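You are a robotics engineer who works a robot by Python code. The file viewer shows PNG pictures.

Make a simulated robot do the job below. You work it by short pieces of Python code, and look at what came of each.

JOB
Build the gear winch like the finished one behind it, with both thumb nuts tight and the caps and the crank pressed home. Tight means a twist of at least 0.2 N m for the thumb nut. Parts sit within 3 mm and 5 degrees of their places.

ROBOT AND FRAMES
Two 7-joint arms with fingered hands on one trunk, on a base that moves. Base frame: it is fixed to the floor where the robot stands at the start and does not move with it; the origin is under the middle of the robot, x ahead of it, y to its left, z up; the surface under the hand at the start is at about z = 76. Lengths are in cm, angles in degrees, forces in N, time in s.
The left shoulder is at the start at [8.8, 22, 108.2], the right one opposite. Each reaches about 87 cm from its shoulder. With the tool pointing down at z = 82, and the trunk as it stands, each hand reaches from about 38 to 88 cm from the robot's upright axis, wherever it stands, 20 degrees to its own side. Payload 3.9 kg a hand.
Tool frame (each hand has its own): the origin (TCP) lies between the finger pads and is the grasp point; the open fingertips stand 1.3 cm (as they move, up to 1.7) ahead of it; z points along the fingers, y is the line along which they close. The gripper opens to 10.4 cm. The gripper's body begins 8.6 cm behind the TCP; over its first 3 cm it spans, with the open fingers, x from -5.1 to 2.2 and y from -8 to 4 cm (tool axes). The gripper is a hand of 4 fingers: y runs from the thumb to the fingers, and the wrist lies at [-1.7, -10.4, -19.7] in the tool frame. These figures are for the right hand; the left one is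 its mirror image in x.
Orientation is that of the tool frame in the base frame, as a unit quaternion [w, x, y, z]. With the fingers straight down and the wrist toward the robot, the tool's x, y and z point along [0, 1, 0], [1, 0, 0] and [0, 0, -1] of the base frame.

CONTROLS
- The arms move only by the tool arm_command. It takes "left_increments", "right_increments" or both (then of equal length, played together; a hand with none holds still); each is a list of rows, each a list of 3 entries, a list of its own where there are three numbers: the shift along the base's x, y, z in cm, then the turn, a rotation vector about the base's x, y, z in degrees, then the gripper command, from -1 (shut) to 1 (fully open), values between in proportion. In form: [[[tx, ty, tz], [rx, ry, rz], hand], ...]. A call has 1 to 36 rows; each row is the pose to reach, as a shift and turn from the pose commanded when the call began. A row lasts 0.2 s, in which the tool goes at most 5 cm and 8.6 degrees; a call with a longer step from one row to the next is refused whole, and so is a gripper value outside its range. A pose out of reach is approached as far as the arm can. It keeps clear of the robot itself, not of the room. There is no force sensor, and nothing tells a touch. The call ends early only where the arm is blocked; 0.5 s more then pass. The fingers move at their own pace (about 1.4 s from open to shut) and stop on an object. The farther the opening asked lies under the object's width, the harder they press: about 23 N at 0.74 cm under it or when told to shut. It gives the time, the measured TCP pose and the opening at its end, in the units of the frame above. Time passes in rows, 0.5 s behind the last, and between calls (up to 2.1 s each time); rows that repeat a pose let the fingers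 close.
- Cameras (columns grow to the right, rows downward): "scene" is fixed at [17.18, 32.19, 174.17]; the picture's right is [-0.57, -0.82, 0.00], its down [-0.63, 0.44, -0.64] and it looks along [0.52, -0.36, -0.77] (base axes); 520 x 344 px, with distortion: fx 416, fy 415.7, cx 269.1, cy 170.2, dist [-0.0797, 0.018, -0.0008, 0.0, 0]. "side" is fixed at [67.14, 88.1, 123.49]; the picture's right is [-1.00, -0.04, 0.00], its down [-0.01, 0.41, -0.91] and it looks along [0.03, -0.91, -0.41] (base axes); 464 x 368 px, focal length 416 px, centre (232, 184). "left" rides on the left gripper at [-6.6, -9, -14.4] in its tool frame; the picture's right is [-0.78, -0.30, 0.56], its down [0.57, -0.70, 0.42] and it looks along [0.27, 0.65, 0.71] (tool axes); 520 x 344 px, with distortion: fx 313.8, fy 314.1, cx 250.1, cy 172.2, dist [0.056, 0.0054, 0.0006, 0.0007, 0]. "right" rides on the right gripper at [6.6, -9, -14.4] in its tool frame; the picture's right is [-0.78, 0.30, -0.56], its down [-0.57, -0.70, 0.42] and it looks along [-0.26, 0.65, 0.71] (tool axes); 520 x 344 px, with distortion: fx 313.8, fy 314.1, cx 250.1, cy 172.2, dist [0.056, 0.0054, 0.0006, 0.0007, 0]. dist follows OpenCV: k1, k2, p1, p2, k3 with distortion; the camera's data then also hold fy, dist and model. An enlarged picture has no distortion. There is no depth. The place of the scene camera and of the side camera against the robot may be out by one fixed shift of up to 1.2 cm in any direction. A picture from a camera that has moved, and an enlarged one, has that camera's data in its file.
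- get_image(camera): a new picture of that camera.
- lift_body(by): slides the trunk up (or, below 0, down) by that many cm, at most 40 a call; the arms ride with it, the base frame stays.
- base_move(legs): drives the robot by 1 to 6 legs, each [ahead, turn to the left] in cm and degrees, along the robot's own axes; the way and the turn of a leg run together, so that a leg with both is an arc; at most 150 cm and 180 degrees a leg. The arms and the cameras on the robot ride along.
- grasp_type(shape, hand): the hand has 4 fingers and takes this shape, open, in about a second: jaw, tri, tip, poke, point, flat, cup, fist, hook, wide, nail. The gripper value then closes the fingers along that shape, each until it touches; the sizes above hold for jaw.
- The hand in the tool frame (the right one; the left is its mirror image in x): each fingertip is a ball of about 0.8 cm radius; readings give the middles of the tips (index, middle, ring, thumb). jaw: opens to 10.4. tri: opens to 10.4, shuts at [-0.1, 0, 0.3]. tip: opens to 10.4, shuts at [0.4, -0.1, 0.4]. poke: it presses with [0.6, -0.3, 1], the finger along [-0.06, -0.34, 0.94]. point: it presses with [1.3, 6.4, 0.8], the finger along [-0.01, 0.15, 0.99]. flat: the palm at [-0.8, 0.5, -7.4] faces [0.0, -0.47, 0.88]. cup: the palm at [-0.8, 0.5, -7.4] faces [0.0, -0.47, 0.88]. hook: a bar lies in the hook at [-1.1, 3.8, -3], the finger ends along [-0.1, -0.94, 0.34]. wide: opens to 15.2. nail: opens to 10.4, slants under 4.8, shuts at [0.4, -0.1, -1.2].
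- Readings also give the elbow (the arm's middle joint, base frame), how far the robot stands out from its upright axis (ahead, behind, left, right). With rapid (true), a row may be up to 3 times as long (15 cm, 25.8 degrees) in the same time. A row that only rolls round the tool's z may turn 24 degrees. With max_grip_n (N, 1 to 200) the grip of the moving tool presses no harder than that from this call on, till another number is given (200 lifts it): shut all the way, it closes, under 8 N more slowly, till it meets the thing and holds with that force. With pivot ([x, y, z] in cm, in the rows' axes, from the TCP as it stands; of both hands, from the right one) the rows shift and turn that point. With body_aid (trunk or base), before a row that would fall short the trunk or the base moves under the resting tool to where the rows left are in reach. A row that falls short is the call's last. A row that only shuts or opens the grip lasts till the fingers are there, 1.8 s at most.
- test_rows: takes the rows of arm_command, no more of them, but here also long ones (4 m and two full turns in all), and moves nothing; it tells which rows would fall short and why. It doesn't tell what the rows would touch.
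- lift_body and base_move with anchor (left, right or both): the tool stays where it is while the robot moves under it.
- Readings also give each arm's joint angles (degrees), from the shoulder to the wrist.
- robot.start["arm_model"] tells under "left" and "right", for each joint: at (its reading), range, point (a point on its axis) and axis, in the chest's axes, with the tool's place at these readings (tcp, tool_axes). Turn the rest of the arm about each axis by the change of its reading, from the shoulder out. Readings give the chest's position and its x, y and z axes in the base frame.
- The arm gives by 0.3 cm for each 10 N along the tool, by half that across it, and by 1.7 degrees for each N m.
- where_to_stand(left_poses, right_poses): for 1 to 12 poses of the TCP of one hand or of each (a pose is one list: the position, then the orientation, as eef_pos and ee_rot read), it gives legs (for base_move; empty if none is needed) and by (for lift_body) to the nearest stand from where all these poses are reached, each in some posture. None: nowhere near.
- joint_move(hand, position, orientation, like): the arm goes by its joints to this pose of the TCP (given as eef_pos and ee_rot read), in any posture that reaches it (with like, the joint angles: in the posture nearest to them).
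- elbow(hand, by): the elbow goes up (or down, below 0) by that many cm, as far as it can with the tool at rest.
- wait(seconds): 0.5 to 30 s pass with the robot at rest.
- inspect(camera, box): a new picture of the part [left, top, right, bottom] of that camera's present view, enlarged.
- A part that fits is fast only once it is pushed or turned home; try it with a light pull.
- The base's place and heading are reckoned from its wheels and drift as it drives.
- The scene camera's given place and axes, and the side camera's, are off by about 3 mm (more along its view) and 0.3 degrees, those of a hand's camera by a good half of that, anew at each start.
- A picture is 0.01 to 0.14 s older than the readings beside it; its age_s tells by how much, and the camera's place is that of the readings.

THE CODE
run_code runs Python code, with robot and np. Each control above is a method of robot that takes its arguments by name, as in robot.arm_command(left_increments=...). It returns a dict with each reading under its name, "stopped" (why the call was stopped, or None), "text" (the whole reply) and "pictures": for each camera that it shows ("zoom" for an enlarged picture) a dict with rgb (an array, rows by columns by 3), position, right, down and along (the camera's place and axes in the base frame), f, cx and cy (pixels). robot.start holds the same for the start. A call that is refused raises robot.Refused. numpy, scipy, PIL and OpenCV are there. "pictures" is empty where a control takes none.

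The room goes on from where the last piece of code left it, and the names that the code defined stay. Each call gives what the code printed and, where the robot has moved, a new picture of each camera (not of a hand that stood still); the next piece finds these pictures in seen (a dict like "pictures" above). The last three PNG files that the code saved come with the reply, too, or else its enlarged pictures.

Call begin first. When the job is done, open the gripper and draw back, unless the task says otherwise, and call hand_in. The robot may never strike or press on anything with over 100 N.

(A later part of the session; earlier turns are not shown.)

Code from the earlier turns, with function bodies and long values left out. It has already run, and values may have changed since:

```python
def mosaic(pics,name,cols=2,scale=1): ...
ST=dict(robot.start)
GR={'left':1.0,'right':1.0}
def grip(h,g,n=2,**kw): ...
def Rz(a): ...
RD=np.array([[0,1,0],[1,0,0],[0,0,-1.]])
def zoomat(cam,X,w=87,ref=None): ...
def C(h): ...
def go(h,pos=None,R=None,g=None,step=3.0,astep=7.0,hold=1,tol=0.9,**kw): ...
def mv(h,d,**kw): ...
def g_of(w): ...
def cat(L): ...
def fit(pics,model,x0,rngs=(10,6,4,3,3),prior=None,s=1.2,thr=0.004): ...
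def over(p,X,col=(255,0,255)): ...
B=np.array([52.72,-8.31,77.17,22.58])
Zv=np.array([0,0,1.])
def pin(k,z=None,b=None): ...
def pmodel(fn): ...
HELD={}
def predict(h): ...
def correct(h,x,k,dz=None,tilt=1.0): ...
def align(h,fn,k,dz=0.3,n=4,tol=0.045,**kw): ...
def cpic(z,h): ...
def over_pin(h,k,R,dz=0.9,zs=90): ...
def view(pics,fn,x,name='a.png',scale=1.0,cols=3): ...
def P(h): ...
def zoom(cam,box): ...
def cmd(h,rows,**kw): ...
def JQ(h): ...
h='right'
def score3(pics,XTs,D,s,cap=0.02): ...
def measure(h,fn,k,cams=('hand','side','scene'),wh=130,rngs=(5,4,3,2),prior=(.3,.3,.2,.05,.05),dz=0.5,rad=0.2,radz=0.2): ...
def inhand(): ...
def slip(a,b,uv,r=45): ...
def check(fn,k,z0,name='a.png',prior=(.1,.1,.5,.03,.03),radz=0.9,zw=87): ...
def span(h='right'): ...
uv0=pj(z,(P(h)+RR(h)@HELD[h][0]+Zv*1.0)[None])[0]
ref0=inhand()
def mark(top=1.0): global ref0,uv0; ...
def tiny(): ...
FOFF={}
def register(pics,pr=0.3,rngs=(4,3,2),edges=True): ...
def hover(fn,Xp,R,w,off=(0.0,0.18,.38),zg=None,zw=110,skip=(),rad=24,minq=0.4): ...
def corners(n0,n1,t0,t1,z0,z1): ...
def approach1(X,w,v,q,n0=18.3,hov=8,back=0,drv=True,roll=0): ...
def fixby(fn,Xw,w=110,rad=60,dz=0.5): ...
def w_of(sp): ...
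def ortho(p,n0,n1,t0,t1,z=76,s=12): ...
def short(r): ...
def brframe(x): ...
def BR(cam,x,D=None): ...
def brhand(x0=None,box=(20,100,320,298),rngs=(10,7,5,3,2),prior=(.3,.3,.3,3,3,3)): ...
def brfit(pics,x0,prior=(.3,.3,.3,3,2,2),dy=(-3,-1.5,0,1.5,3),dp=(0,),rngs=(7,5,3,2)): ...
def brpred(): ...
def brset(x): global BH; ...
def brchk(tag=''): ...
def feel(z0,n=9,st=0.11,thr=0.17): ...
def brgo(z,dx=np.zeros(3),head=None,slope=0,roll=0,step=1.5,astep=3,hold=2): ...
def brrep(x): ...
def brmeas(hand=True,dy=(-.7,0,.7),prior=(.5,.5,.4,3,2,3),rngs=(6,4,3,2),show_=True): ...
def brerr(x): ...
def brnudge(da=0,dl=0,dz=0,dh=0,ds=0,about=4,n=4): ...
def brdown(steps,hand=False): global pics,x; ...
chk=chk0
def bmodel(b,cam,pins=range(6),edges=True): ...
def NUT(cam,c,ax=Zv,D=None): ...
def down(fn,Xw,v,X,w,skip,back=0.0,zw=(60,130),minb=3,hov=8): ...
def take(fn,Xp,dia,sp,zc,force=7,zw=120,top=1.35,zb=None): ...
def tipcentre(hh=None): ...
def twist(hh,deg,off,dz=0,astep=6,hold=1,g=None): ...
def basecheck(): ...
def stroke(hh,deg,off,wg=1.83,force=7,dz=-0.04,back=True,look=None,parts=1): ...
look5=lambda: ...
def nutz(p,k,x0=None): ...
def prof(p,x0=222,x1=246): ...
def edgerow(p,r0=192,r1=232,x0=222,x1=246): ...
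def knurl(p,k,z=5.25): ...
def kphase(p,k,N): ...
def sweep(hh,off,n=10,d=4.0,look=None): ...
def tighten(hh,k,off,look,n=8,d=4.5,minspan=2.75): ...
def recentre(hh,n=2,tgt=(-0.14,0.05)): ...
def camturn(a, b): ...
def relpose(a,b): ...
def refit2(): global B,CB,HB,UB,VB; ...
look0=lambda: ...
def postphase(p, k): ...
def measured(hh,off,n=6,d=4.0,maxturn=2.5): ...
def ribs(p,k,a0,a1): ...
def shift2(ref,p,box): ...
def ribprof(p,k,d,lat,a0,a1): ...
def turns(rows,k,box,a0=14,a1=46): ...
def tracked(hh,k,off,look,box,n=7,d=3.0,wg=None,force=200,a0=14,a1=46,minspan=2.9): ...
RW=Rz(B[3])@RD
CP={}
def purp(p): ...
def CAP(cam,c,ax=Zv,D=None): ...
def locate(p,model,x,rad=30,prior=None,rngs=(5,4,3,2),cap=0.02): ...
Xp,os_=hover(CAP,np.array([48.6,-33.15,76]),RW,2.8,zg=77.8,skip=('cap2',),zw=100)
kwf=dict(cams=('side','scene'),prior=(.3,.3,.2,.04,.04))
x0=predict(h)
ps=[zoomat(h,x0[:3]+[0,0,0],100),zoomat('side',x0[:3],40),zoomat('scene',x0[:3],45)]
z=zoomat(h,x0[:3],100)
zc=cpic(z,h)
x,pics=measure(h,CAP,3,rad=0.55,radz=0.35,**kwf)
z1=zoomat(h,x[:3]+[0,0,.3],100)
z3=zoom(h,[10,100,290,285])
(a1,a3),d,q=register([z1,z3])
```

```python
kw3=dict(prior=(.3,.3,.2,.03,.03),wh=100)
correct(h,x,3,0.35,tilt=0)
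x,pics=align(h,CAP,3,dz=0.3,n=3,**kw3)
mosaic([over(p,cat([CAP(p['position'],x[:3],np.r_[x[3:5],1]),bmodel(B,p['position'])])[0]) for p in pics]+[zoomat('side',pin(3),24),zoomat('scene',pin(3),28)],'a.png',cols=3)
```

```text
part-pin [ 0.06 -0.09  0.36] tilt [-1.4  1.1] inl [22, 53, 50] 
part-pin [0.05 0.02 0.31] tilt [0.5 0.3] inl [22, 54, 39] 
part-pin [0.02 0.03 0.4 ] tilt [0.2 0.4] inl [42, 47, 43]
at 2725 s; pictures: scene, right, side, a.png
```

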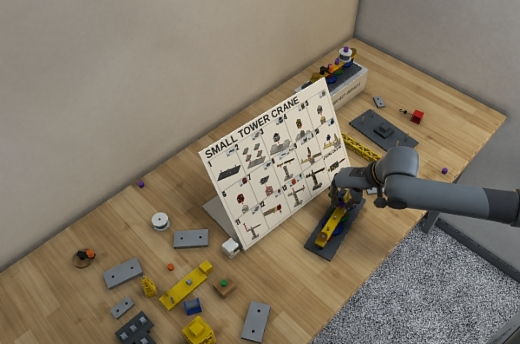

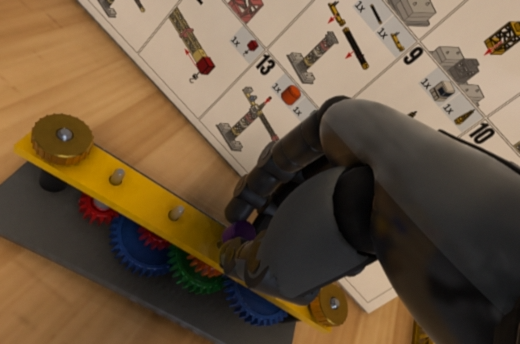

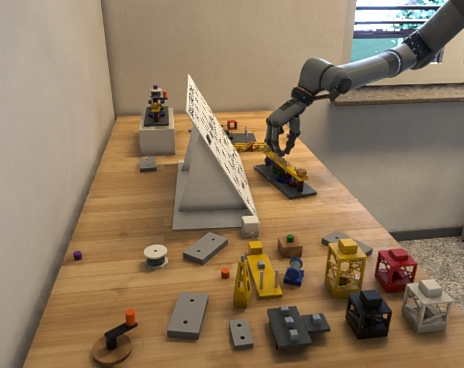

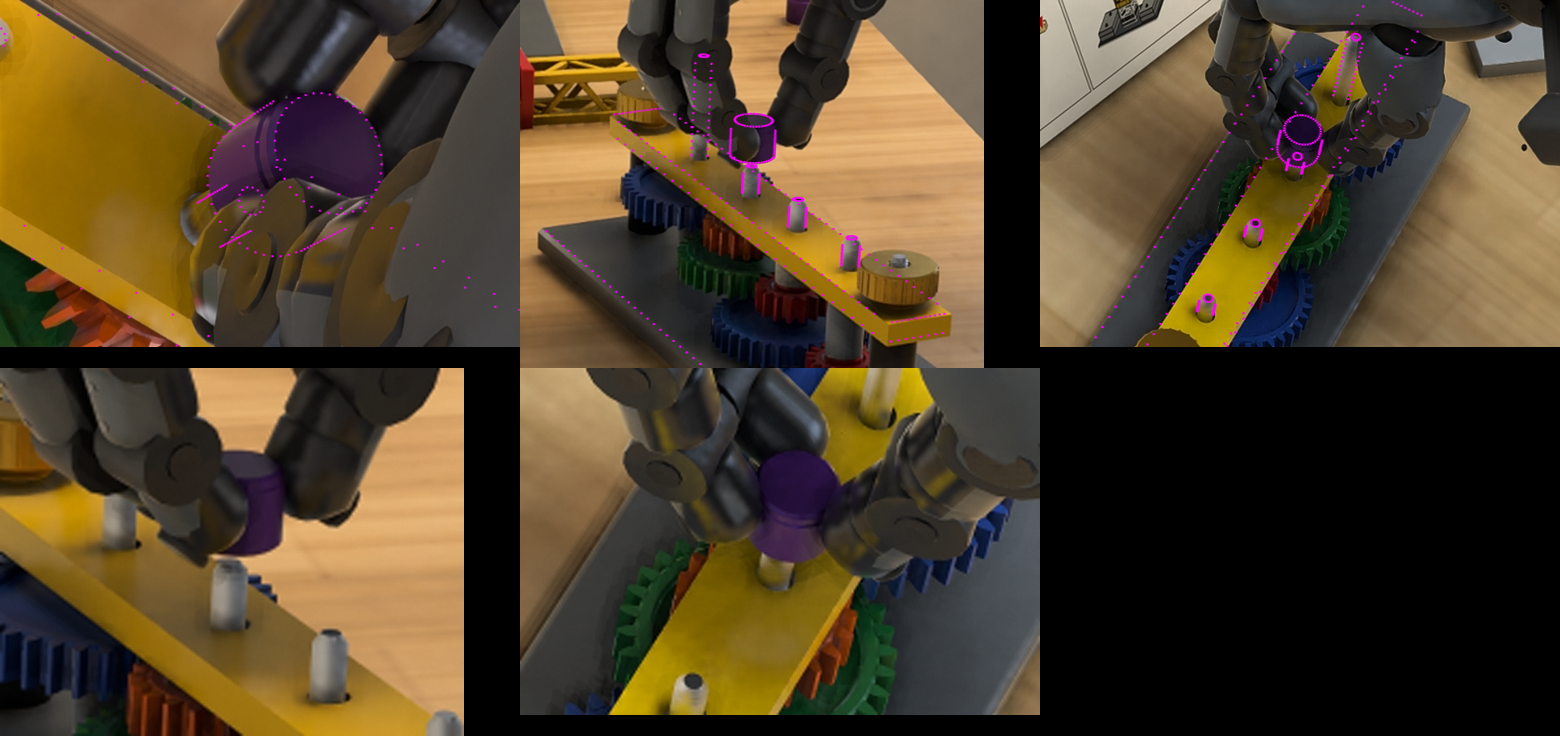

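```python
def stepdown(fn,k,steps,top=1.38,kw=None,stop_slip=10,stop_lag=0.4):
    kw=kw or kw3;mark(top);out=[]
    for dz in steps:
        mv(h,[0,0,-dz],step=0.15,hold=2);sl=slip(ref0,inhand(),uv0,r=55);lag=P(h)[2]-C(h)[2];print(' C',round(C(h)[2],2),'slip',sl,'lag',round(lag,2),'span',span(),end=' ')
        x,pics=measure(h,fn,k,**kw)
        if np.hypot(sl[0],sl[1])>stop_slip and sl[2]>0.5 or lag>stop_lag or np.degrees(np.hypot(x[3],x[4]))>5: break
    mosaic([over(p,cat([fn(p['position'],x[:3],np.r_[x[3:5],1]),bmodel(B,p['position'])])[0]) for p in pics]+[zoomat('side',x[:3],24),zoomat('scene',x[:3],28)],'a.png',cols=3)
    return x,pics
x,pics=stepdown(CAP,3,[0.45,0.25,0.2,0.2])
```

```text
C 84.0 slip (0, 0, 0.99) lag -0.08 span 2.36 part-pin [ 0.05  0.04 -0.08] tilt [0.5 0.7] inl [46, 47, 37] 
 C 83.75 slip (0, 0, 0.94) lag -0.15 span 2.36 part-pin [-0.    0.07 -0.37] tilt [0.7 0.8] inl [44, 47, 51] 
 C 83.55 slip (1, 1, 0.87) lag -0.07 span 2.41 part-pin [ 0.03  0.07 -0.57] tilt [ 0.5 -1.7] inl [52, 53, 45] 
 C 83.35 slip (1, 5, 0.78) lag -0.03 span 2.33 part-pin [-0.02 -0.06 -0.76] tilt [ 0.8 -0.7] inl [31, 54, 44]
at 2730 s; pictures: scene, right, side, a.png
```

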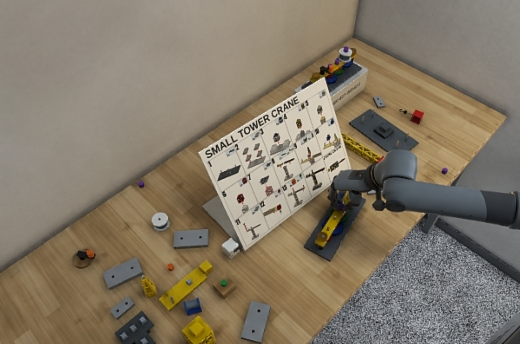

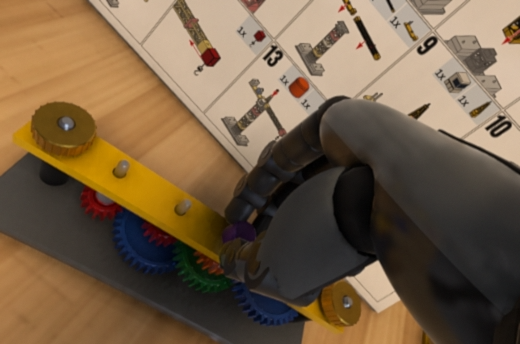

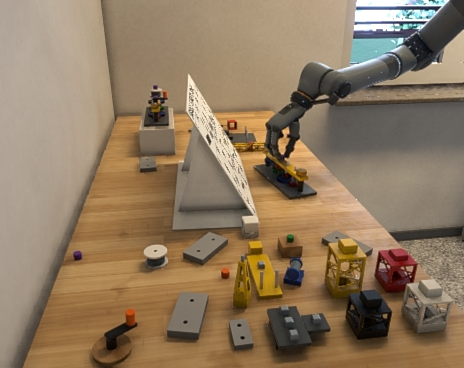

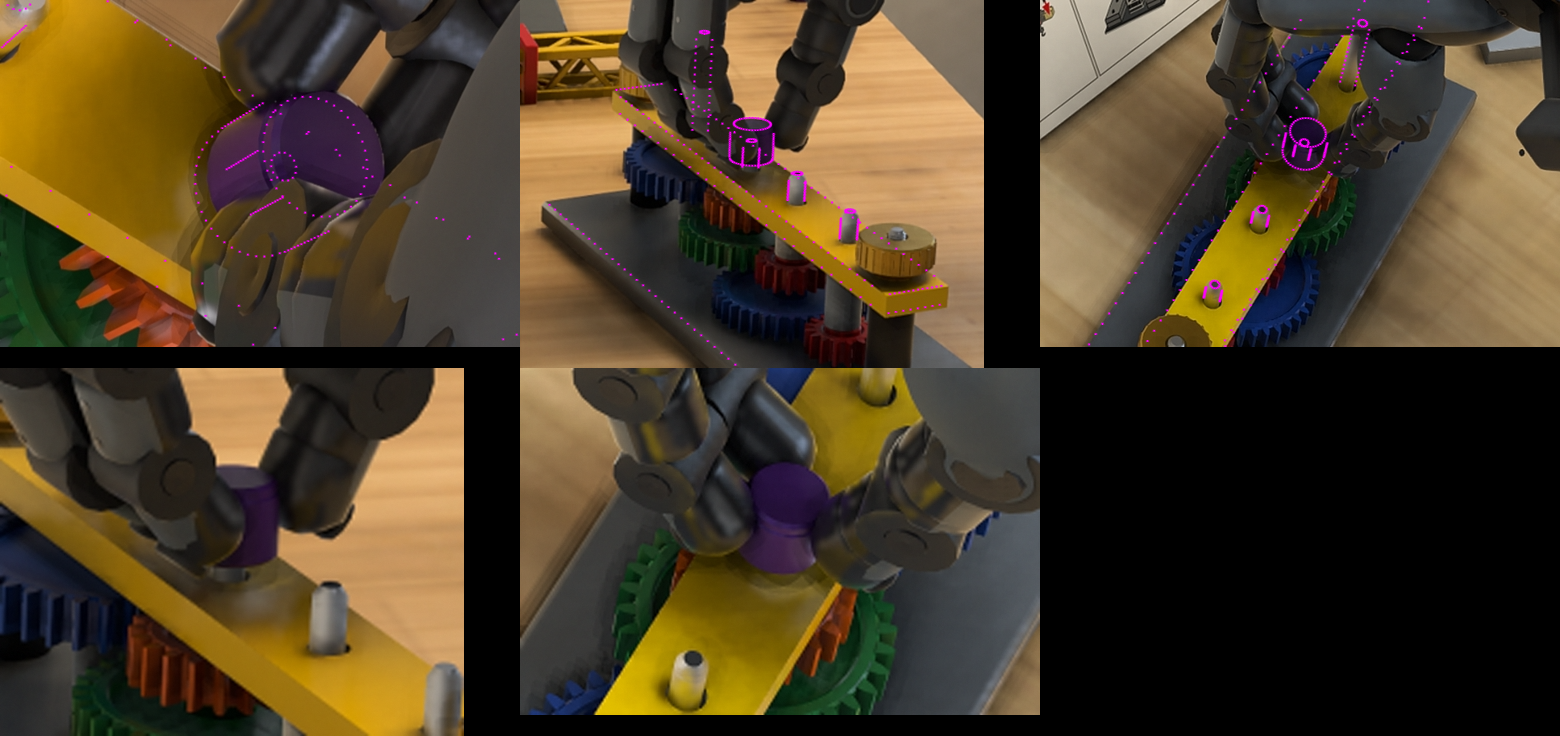

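```python
x,pics=stepdown(CAP,3,[0.15,0.12],kw=dict(cams=('side','scene'),prior=(.2,.2,.2,.02,.02)))
grip(h,g_of(2.8),3);mv(h,[0,0,4.5],step=1,hold=2)
x=check(CAP,3,4.39,name='b.png',radz=0.6)
mosaic([zoomat('side',pin(3,5),24),zoomat('scene',pin(3,5),28)],'c.png')
```

```text
C 83.2 slip (0, 0, 0.95) lag 0.04 span 2.4 part-pin [-0.01  0.06 -0.84] tilt [ 1.1 -3.1] inl [56, 67] 
 C 83.08 slip (-4, -4, 0.78) lag 0.14 span 2.3 part-pin [-0.03  0.1  -0.96] tilt [ 0.5 -1.1] inl [51, 65] 
part-pin [-0.02  0.01 -1.09] tilt [-0.7  0.6] inl [71, 64, 40] 
height above plate 4.41 wanted 4.39
at 2734 s; pictures: scene, right, side, a.png, b.png, c.png
```

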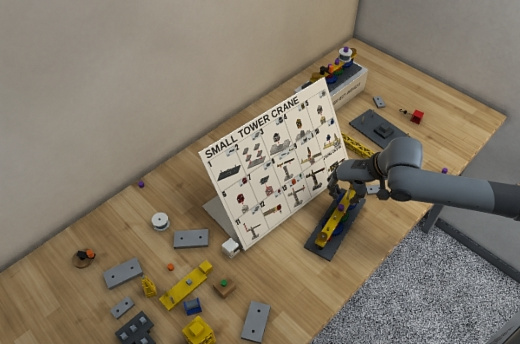

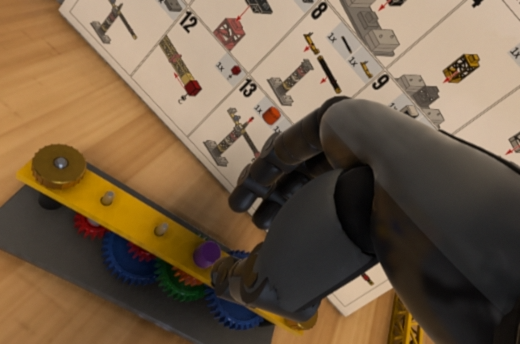

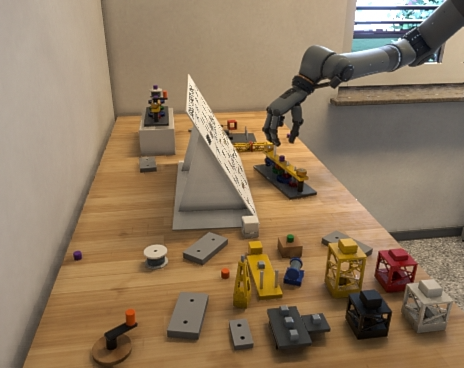

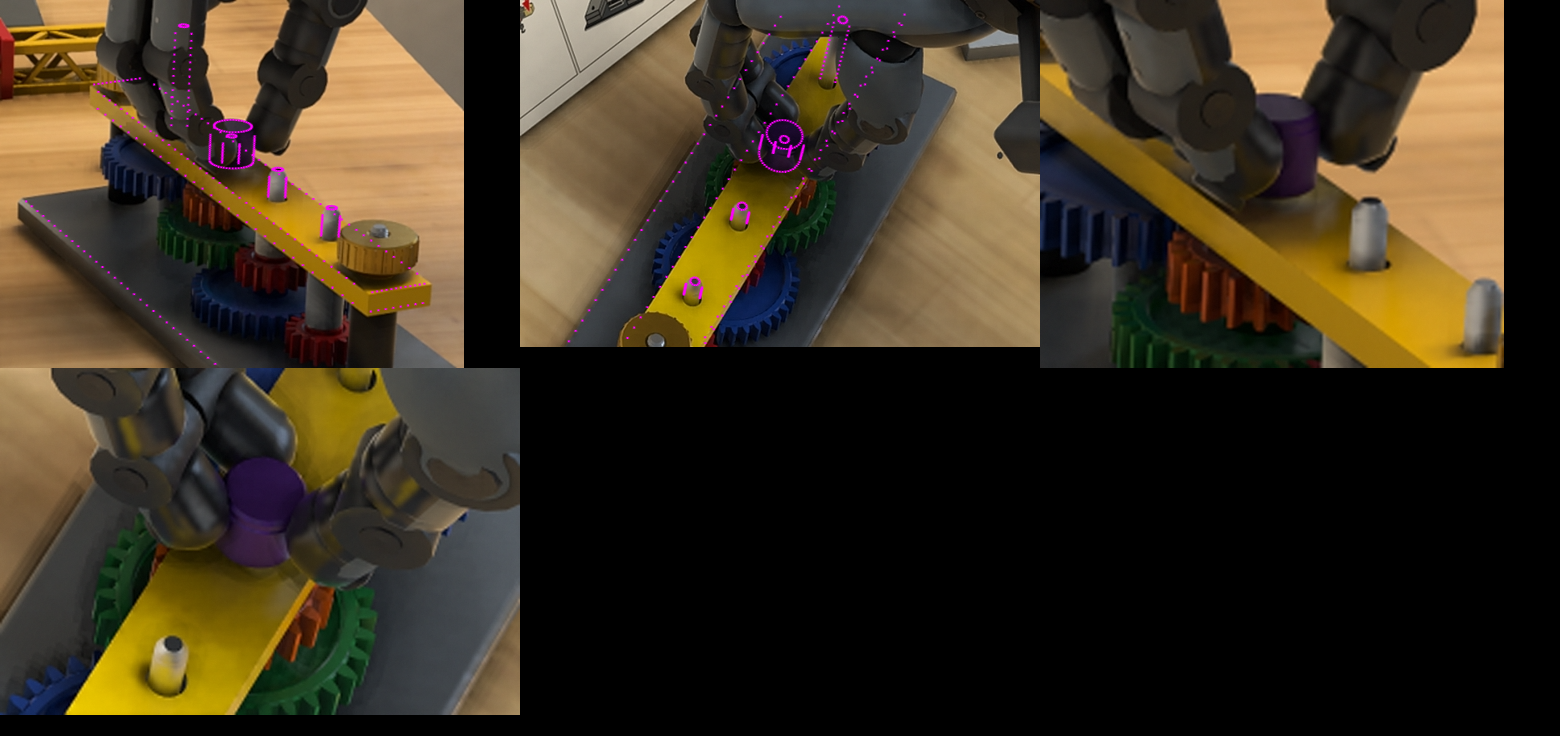

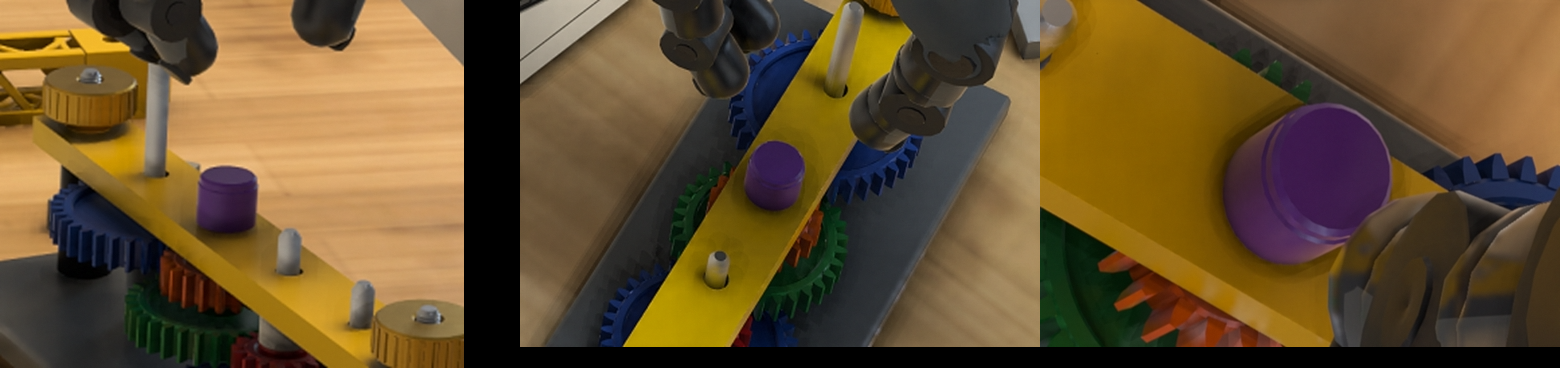

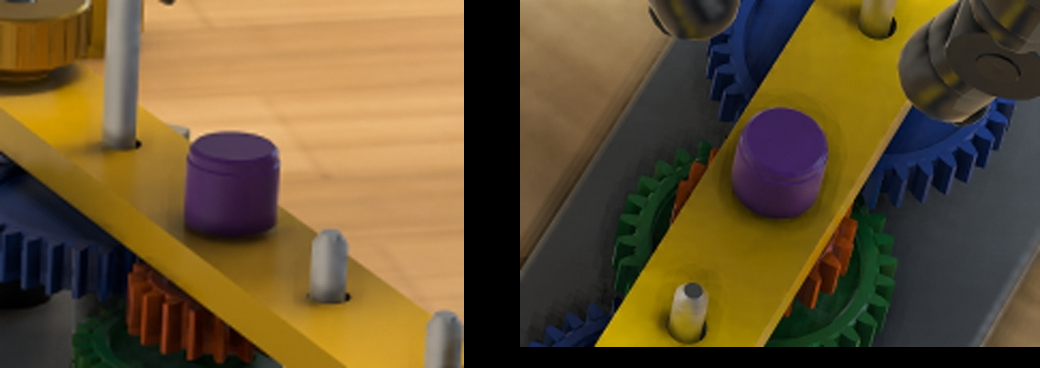

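```python
go(h,[C(h)[0],C(h)[1],92],step=2)
R1=Rz(-15)@RD
go(h,[50,-35,92],Rz(5)@RD);go(h,[51.3,-56.4,90],R1);print(JQ(h),P(h)-C(h))
Xp,os_=hover(CAP,CP['capR'],R1,2.8,zg=77.8,skip=('capR',),zw=100)
mosaic(os_+[zoomat('side',Xp+[0,0,1],45)],'a.png',cols=3);print(JQ(h),P(h),C(h),ST['right_fingertips'])
```

```text
[-10.5  65.4  -4.7  93.7  49.  -42.8  26. ] [-0.08  0.04 -0.06]
 seen [ 0.21 -0.21] [77]
 clear (60.7, 99.0, '', 99.0)
 part [ 52.02 -56.96] [88] off [-0.25  0.22]
 part [ 51.99 -56.89] [84] off [ 0.07 -0.05]
 part [ 52.12 -56.93] [87] off [0.02 0.13]
[  0.1  53.  -16.   72.2  45.  -31.   18.2] [ 51.65 -56.87  77.9 ] [ 51.82 -56.86  77.8 ] [[0.96, 2.14, 0.34], [-1.09, 2.13, 0.4], [-2.98, -0.67, -5.44], [-0.08, -2.16, 0.25]]
at 2745 s; pictures: scene, right, side, a.png
```

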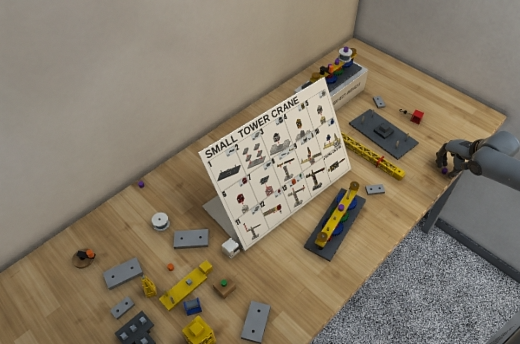

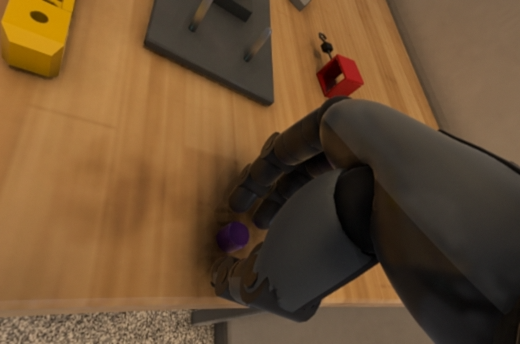

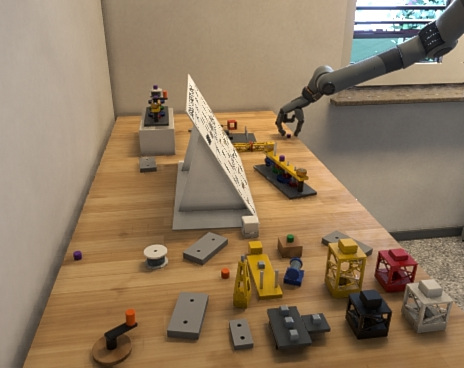

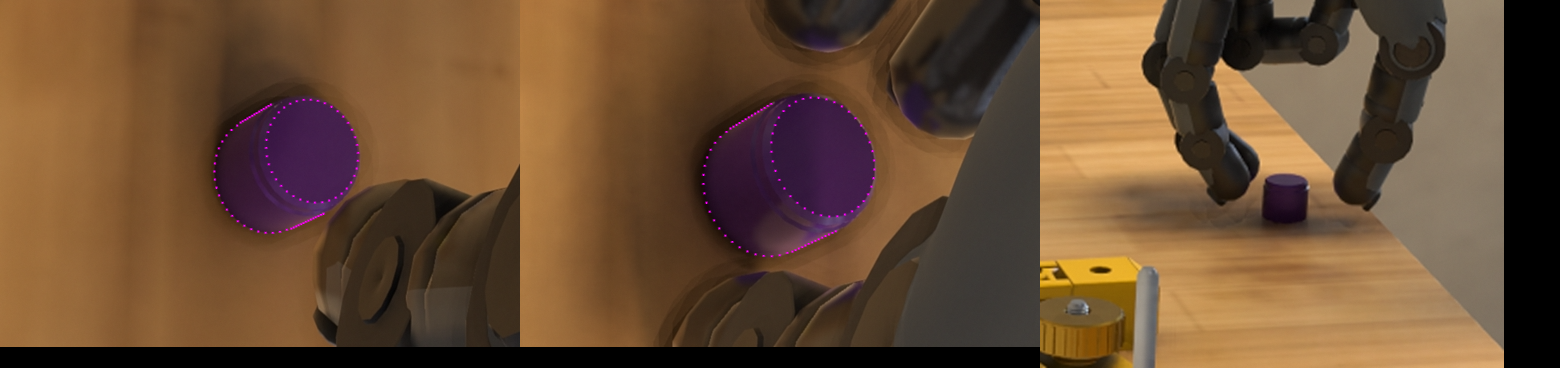

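```python
feel(77.65,n=7,st=0.1,thr=0.15)
zc=max(C(h)[2]+0.22,77.25);print('zc',zc)
take(CAP,Xp,1.6,2.12,zc,force=7,zw=100,top=1.38)
print(HELD[h])
```

```text
feel [-0.01 -0.06 -0.1 ] [[77.55, -0.06], [77.45, -0.1], [77.35, -0.1], [77.25, -0.01], [77.15, 0.12]]
zc 77.37000000000003
 z 77.28 77.27 span 2.41 [[0.82, 1.41, 0.29], [-1.13, 0.95, 0.21], [-3.03, -0.74, -6.34], [0.03, -1.23, 0.22]]
 span 2.41 [[0.82, 1.41, 0.29], [-1.13, 0.95, 0.21], [-2.98, -0.38, -6.48], [0.03, -1.23, 0.22]]
 in hand moved [ 0.02 -0.13] [35]
(array([-0.1 ,  0.36,  1.27]), array([ 0., -0., -1.]))
at 2753 s; pictures: scene, right, side, a.png
```

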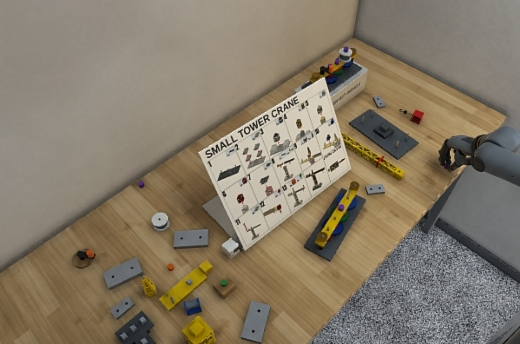

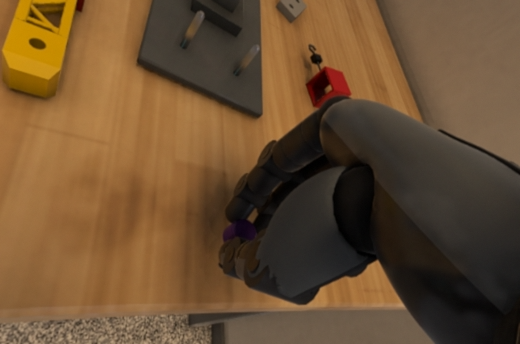

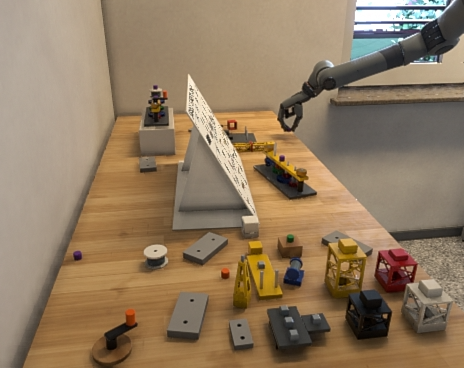

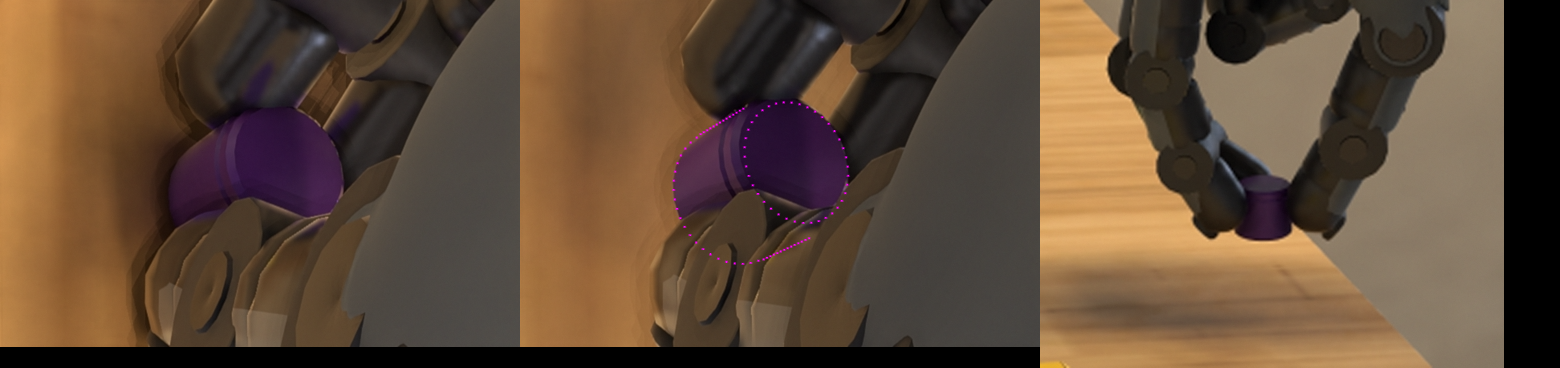

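```python
go(h,[53,-56,91],step=1.5);chk()
go(h,[54,-33,91],Rz(10)@RD,step=2);chk()
over_pin(h,2,RW);chk();print(JQ(h))
x,pics=measure(h,CAP,2,rad=0.55,radz=0.35,**kwf)
view(pics,CAP,x,cols=2,scale=1.4)
```

```text
ok  (0, -1, 0.8) 2.41; ok  (0, -1, 0.78) 2.41; ok  (2, 2, 0.39) 2.33;[ 13.1  41.1 -40.9 105.   22.7 -52.5  27.8]
part-pin [-0.24  0.07  0.88] tilt [-1.   1.8] inl [50, 54]
at 2761 s; pictures: scene, right, side, a.png
```

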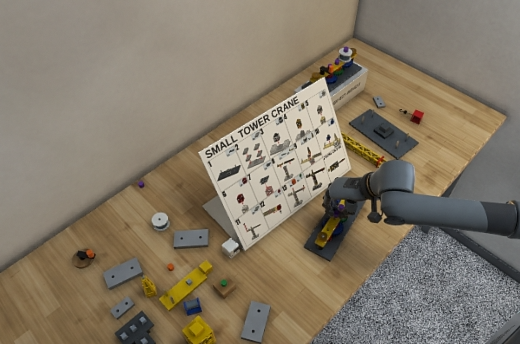

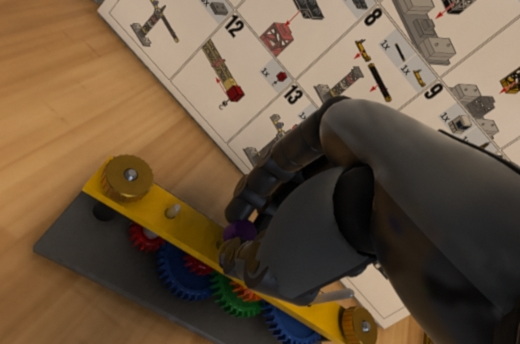

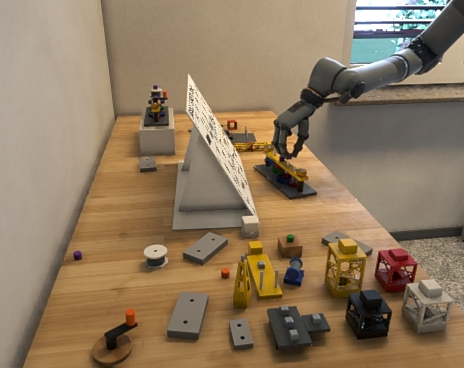

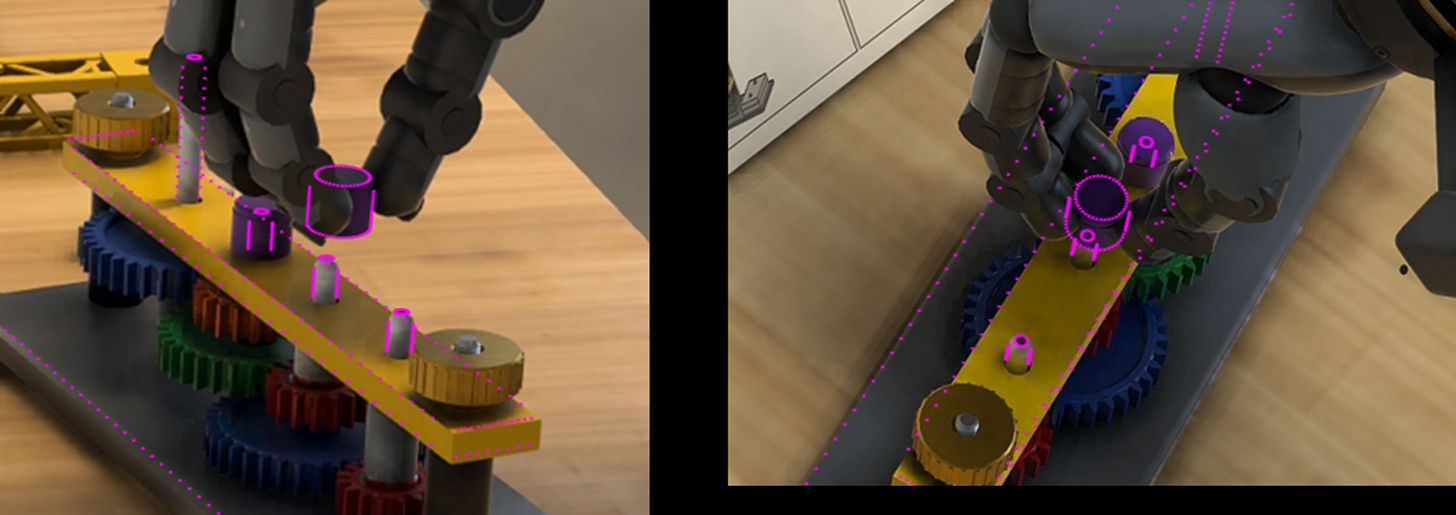

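```python
correct(h,x,2,0.35,tilt=0)
x,pics=align(h,CAP,2,dz=0.3,n=4,tol=0.06,**kw3)
e=x[:3]-pin(2)
if np.hypot(e[0],e[1])<0.09:
    x,pics=stepdown(CAP,2,[e[2]+0.08,0.27,0.25,0.25],kw=dict(cams=('side','scene'),prior=(.2,.2,.2,.02,.02)))
else: view(pics,CAP,x)
```

```text
part-pin [0.01 0.07 0.37] tilt [-2.1  3.6] inl [29, 40, 50] 
part-pin [ 0.04 -0.01  0.32] tilt [ 0.7 -0.7] inl [22, 47, 53] 
 C 83.82 slip (0, 0, 0.97) lag -0.06 span 2.21 part-pin [ 0.02  0.07 -0.16] tilt [ 0.8 -2.2] inl [46, 54] 
 C 83.55 slip (0, 0, 0.93) lag -0.08 span 2.21 part-pin [ 0.02  0.04 -0.43] tilt [ 1.  -1.7] inl [43, 54] 
 C 83.3 slip (0, -1, 0.87) lag 0.07 span 2.12 part-pin [ 0.01 -0.   -0.67] tilt [ 1.1 -1.3] inl [39, 50] 
 C 83.05 slip (1, -1, 0.88) lag 0.02 span 2.12 part-pin [ 0.01  0.   -0.86] tilt [ 2.  -1.1] inl [48, 61]
at 2766 s; pictures: scene, right, side, a.png
```

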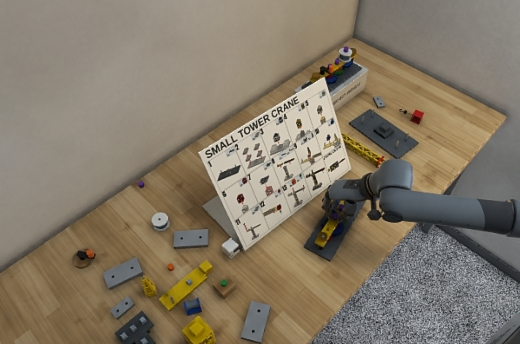

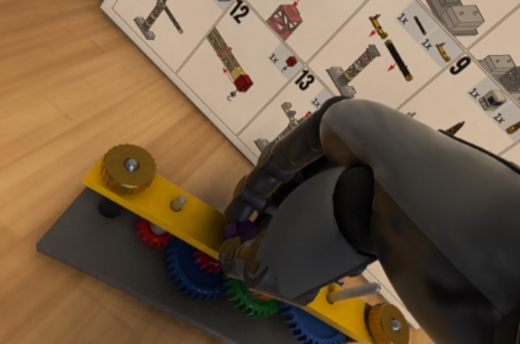

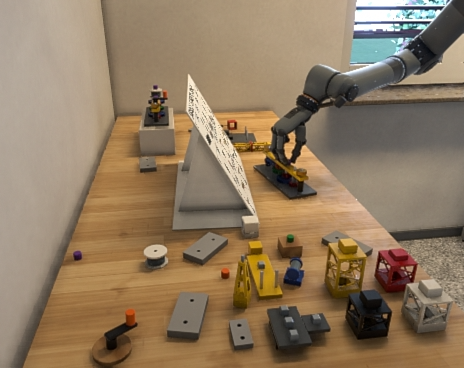

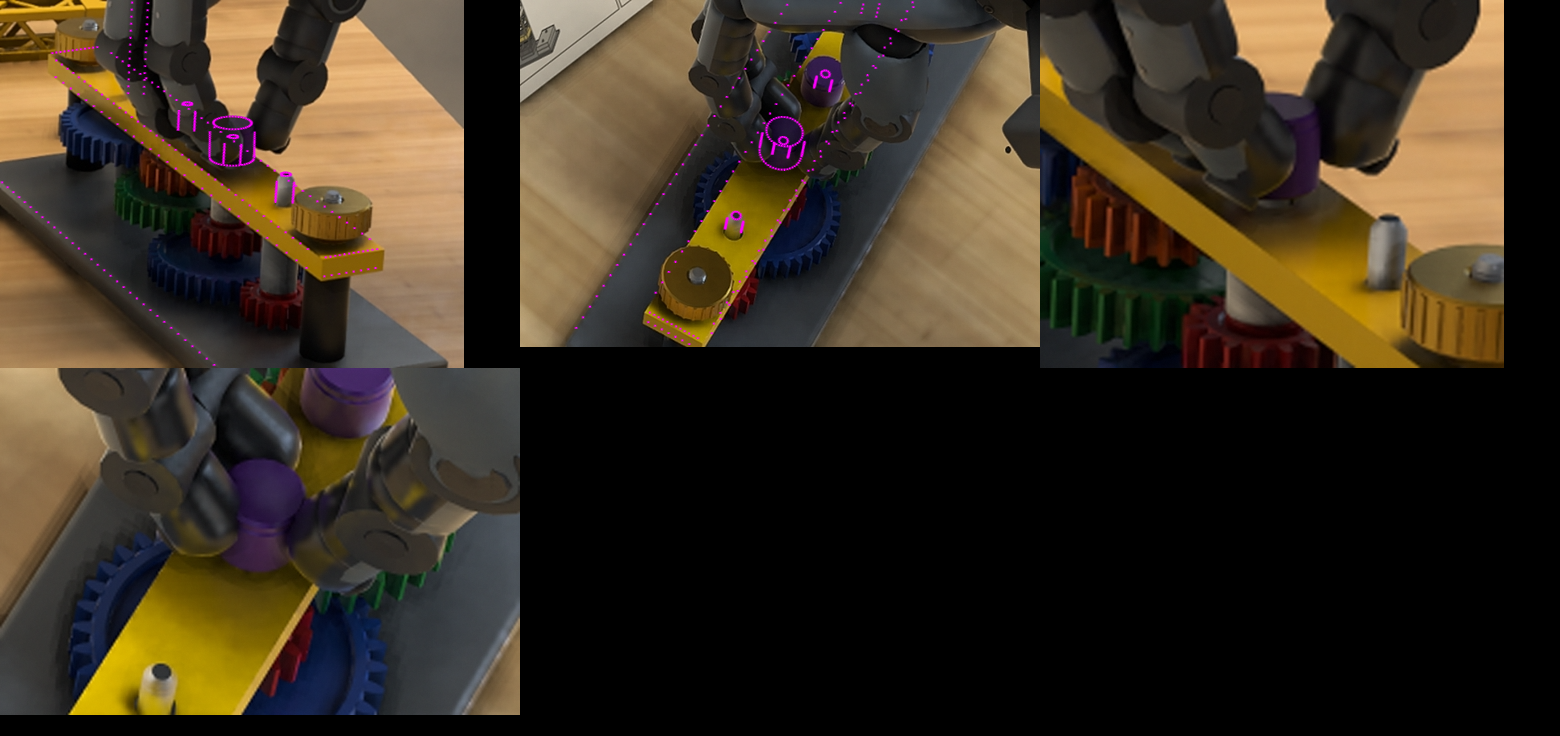

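```python
grip(h,g_of(2.8),3);mv(h,[0,0,4.5],step=1,hold=2)
x=check(CAP,2,4.39,name='b.png',radz=0.6)
go(h,[C(h)[0],C(h)[1],93],step=2);go(h,[52,-24,95])
def heights(items,w=(30,36)):
    out=[];ims=[]
    for fn,k,z0 in items:
        ps=[register([zoomat(c,pin(k,z0+0.7),w_)],0.03,(4,3,2),False)[0][0] for c,w_ in(('side',w[0]),('scene',w[1]))]
        D=np.c_[np.zeros((40,2)),np.linspace(-0.15,0.6,40)];x0=np.r_[pin(k,z0),0,0];x0[:3]+=D[score3(ps,[pmodel(fn)(x0,p) for p in ps],D,1.5,0.012).argmax()]
        x,q=fit(ps,pmodel(fn),x0,rngs=(4,3,2),prior=(.03,.03,.5,.01,.01));print(k,'height',round(x[2]-B[2],3),(x[:2]-pin(k)[:2]).round(2),np.degrees(x[3:]).round(1),q);out.append(x);ims+=ps
    return out,ims
o,ims=heights([(CAP,2,4.39),(CAP,3,4.39)]);BEF=ims
mosaic(ims,'c.png',cols=2,scale=1.3)
```

```text
part-pin [-0.02  0.02 -1.09] tilt [-0.  -0.2] inl [81, 72, 3] 
height above plate 4.41 wanted 4.39
2 height 4.41 [-0.04  0.03] [ 0.4 -0. ] [67, 69]
3 height 4.41 [-0.05  0.06] [0.1 0. ] [68, 67]
at 2772 s; pictures: scene, right, side, b.png, c.png
```

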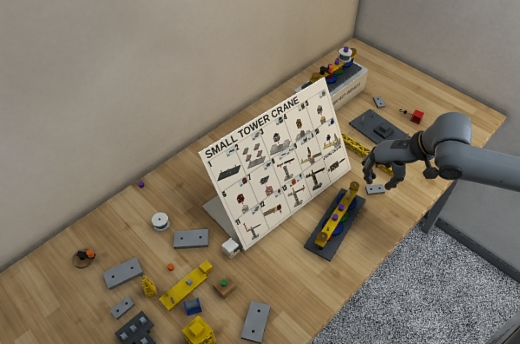

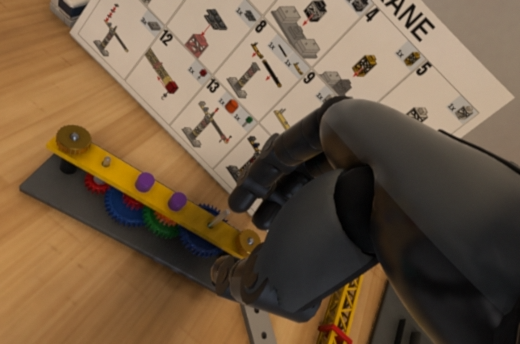

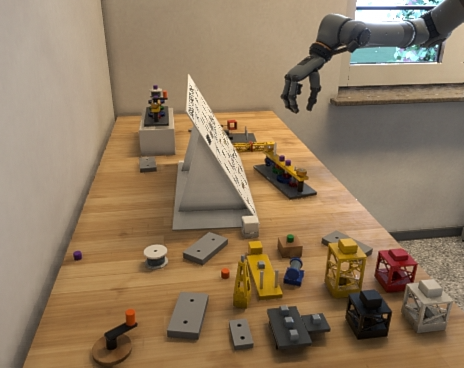

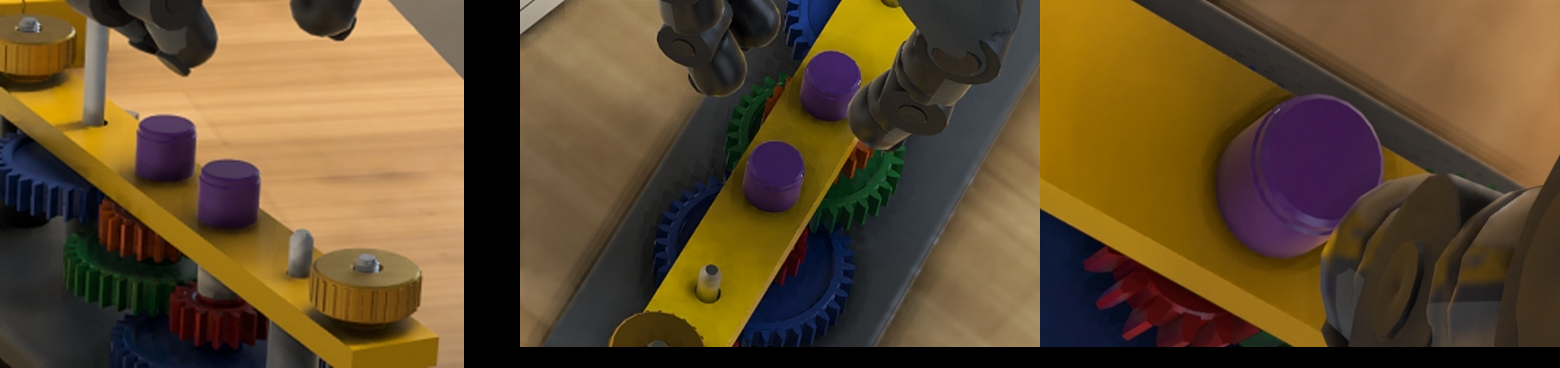

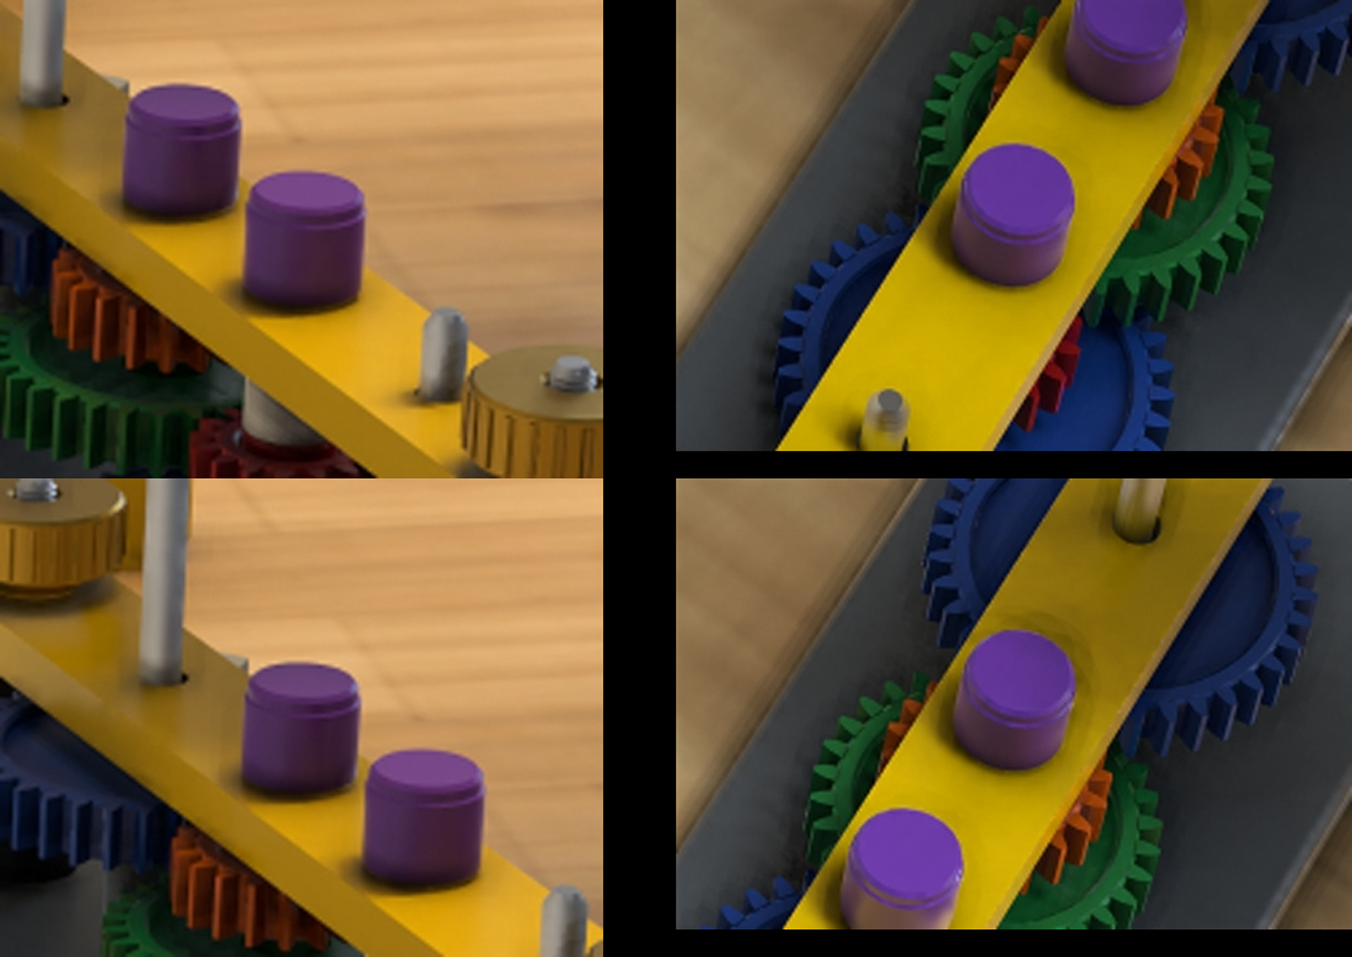

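```python
go(h,np.r_[pin(2)[:2],90],RW,step=2)
grip(h,-1,6,max_grip_n=200);F=np.array(ST['right_fingertips']);print(F,span())
def nest():
    F=np.array(ST['right_fingertips'])[[0,1,3]];a,b,c=F[:,:2]
    A=2*np.array([b-a,c-a]);ce=np.linalg.solve(A,[b@b-a@a,c@c-a@a]);return np.r_[ce,F[:,2].mean()],np.linalg.norm(a-ce)
print(nest())
NC=nest()[0]
t=pin(2,4.41+1.38)-RW@np.r_[NC[:2],0]+[0.15,-0.05,1.9];go(h,t,RW,step=1,hold=2)
mosaic([zoomat(h,pin(2,6),100),zoomat('side',pin(2,6),30),zoomat('scene',pin(2,6),36)],'a.png',cols=3);print(P(h),C(h))
```

```text
[[ 0.69  0.61  0.39]
 [-1.06  0.39  0.31]
 [-2.95 -0.61 -5.96]
 [-0.12 -0.35  0.28]] 0.85
(array([-0.19,  0.53,  0.33]), np.float64(0.882395544105619))
[ 55.44 -15.2   84.94] [ 55.36 -15.21  84.86]
at 2781 s; pictures: scene, right, side, a.png
```

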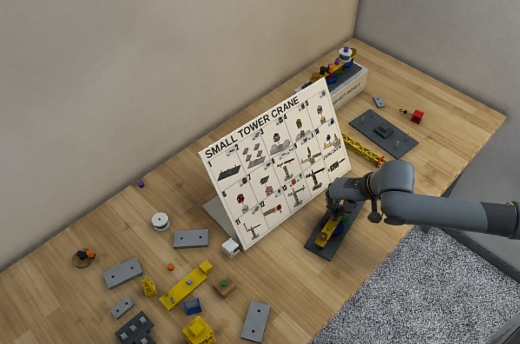

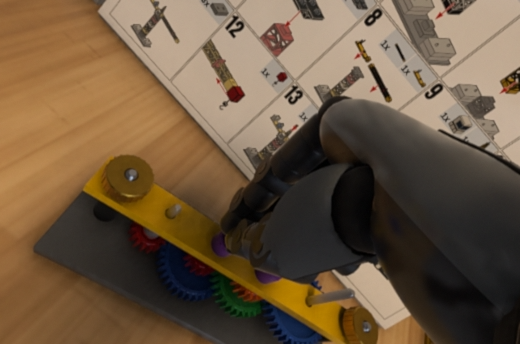

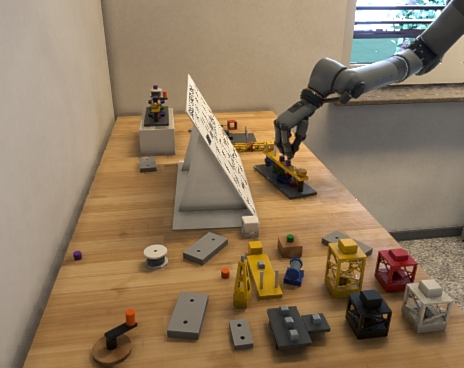

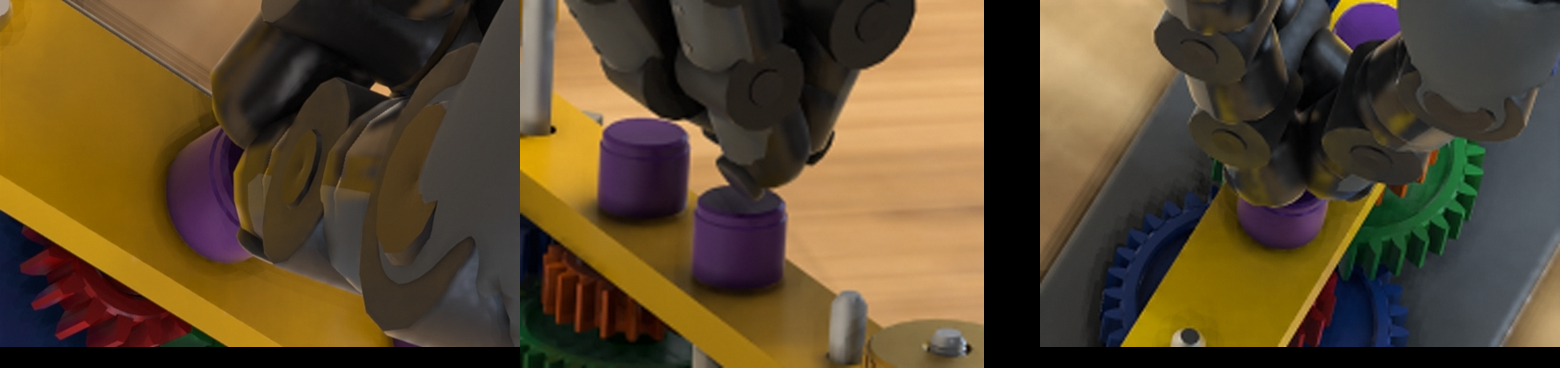

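```python
mv(h,[0.33,0.03,0],hold=2)
def press(target_lag=0.9,st=0.2,nmax=14,k=2,zt=6,pics=True):
    L=[];ims=[];l0=0
    for i in range(nmax):
        r=cmd(h,[[[0,0,-st*0.5],[0,0,0],GR[h]],[[0,0,-st],[0,0,0],GR[h]],[[0,0,-st],[0,0,0],GR[h]]]);lag=P(h)-C(h);F=np.array(ST['right_fingertips'])[[0,1,3]]
        L.append(lag[2]);print(round(C(h)[2],2),'P',P(h).round(2),'lag',lag.round(2),'tips',F[:,1].round(2),F[:,2].round(2),r.get('stopped'))
        if r.get('stopped') or lag[2]>=target_lag: break
    return L
L=press(0.45)
mosaic([zoomat(h,pin(2,6),100),zoomat('side',pin(2,6),30),zoomat('scene',pin(2,6),36)],'a.png',cols=3)
```

```text
84.66 P [ 55.75 -15.24  84.68] lag [ 0.06 -0.07  0.02] tips [ 0.59  0.23 -0.24] [0.45 0.37 0.17] None
84.46 P [ 55.72 -15.16  84.6 ] lag [0.03 0.02 0.14] tips [ 0.73  0.14 -0.07] [0.51 0.25 0.25] None
84.26 P [ 55.83 -15.22  84.28] lag [ 0.13 -0.04  0.02] tips [ 0.73  0.16 -0.07] [0.51 0.32 0.25] None
84.06 P [ 55.84 -15.22  84.26] lag [ 0.14 -0.04  0.2 ] tips [ 0.73  0.16 -0.2 ] [0.51 0.32 0.23] None
83.86 P [ 55.79 -15.2   84.25] lag [ 0.1  -0.03  0.39] tips [ 0.73  0.12 -0.15] [0.51 0.26 0.19] None
83.66 P [ 55.67 -15.17  84.22] lag [-0.03  0.01  0.56] tips [ 0.73  0.04 -0.03] [0.51 0.17 0.05] None
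at 2792 s; pictures: scene, right, side, a.png
```

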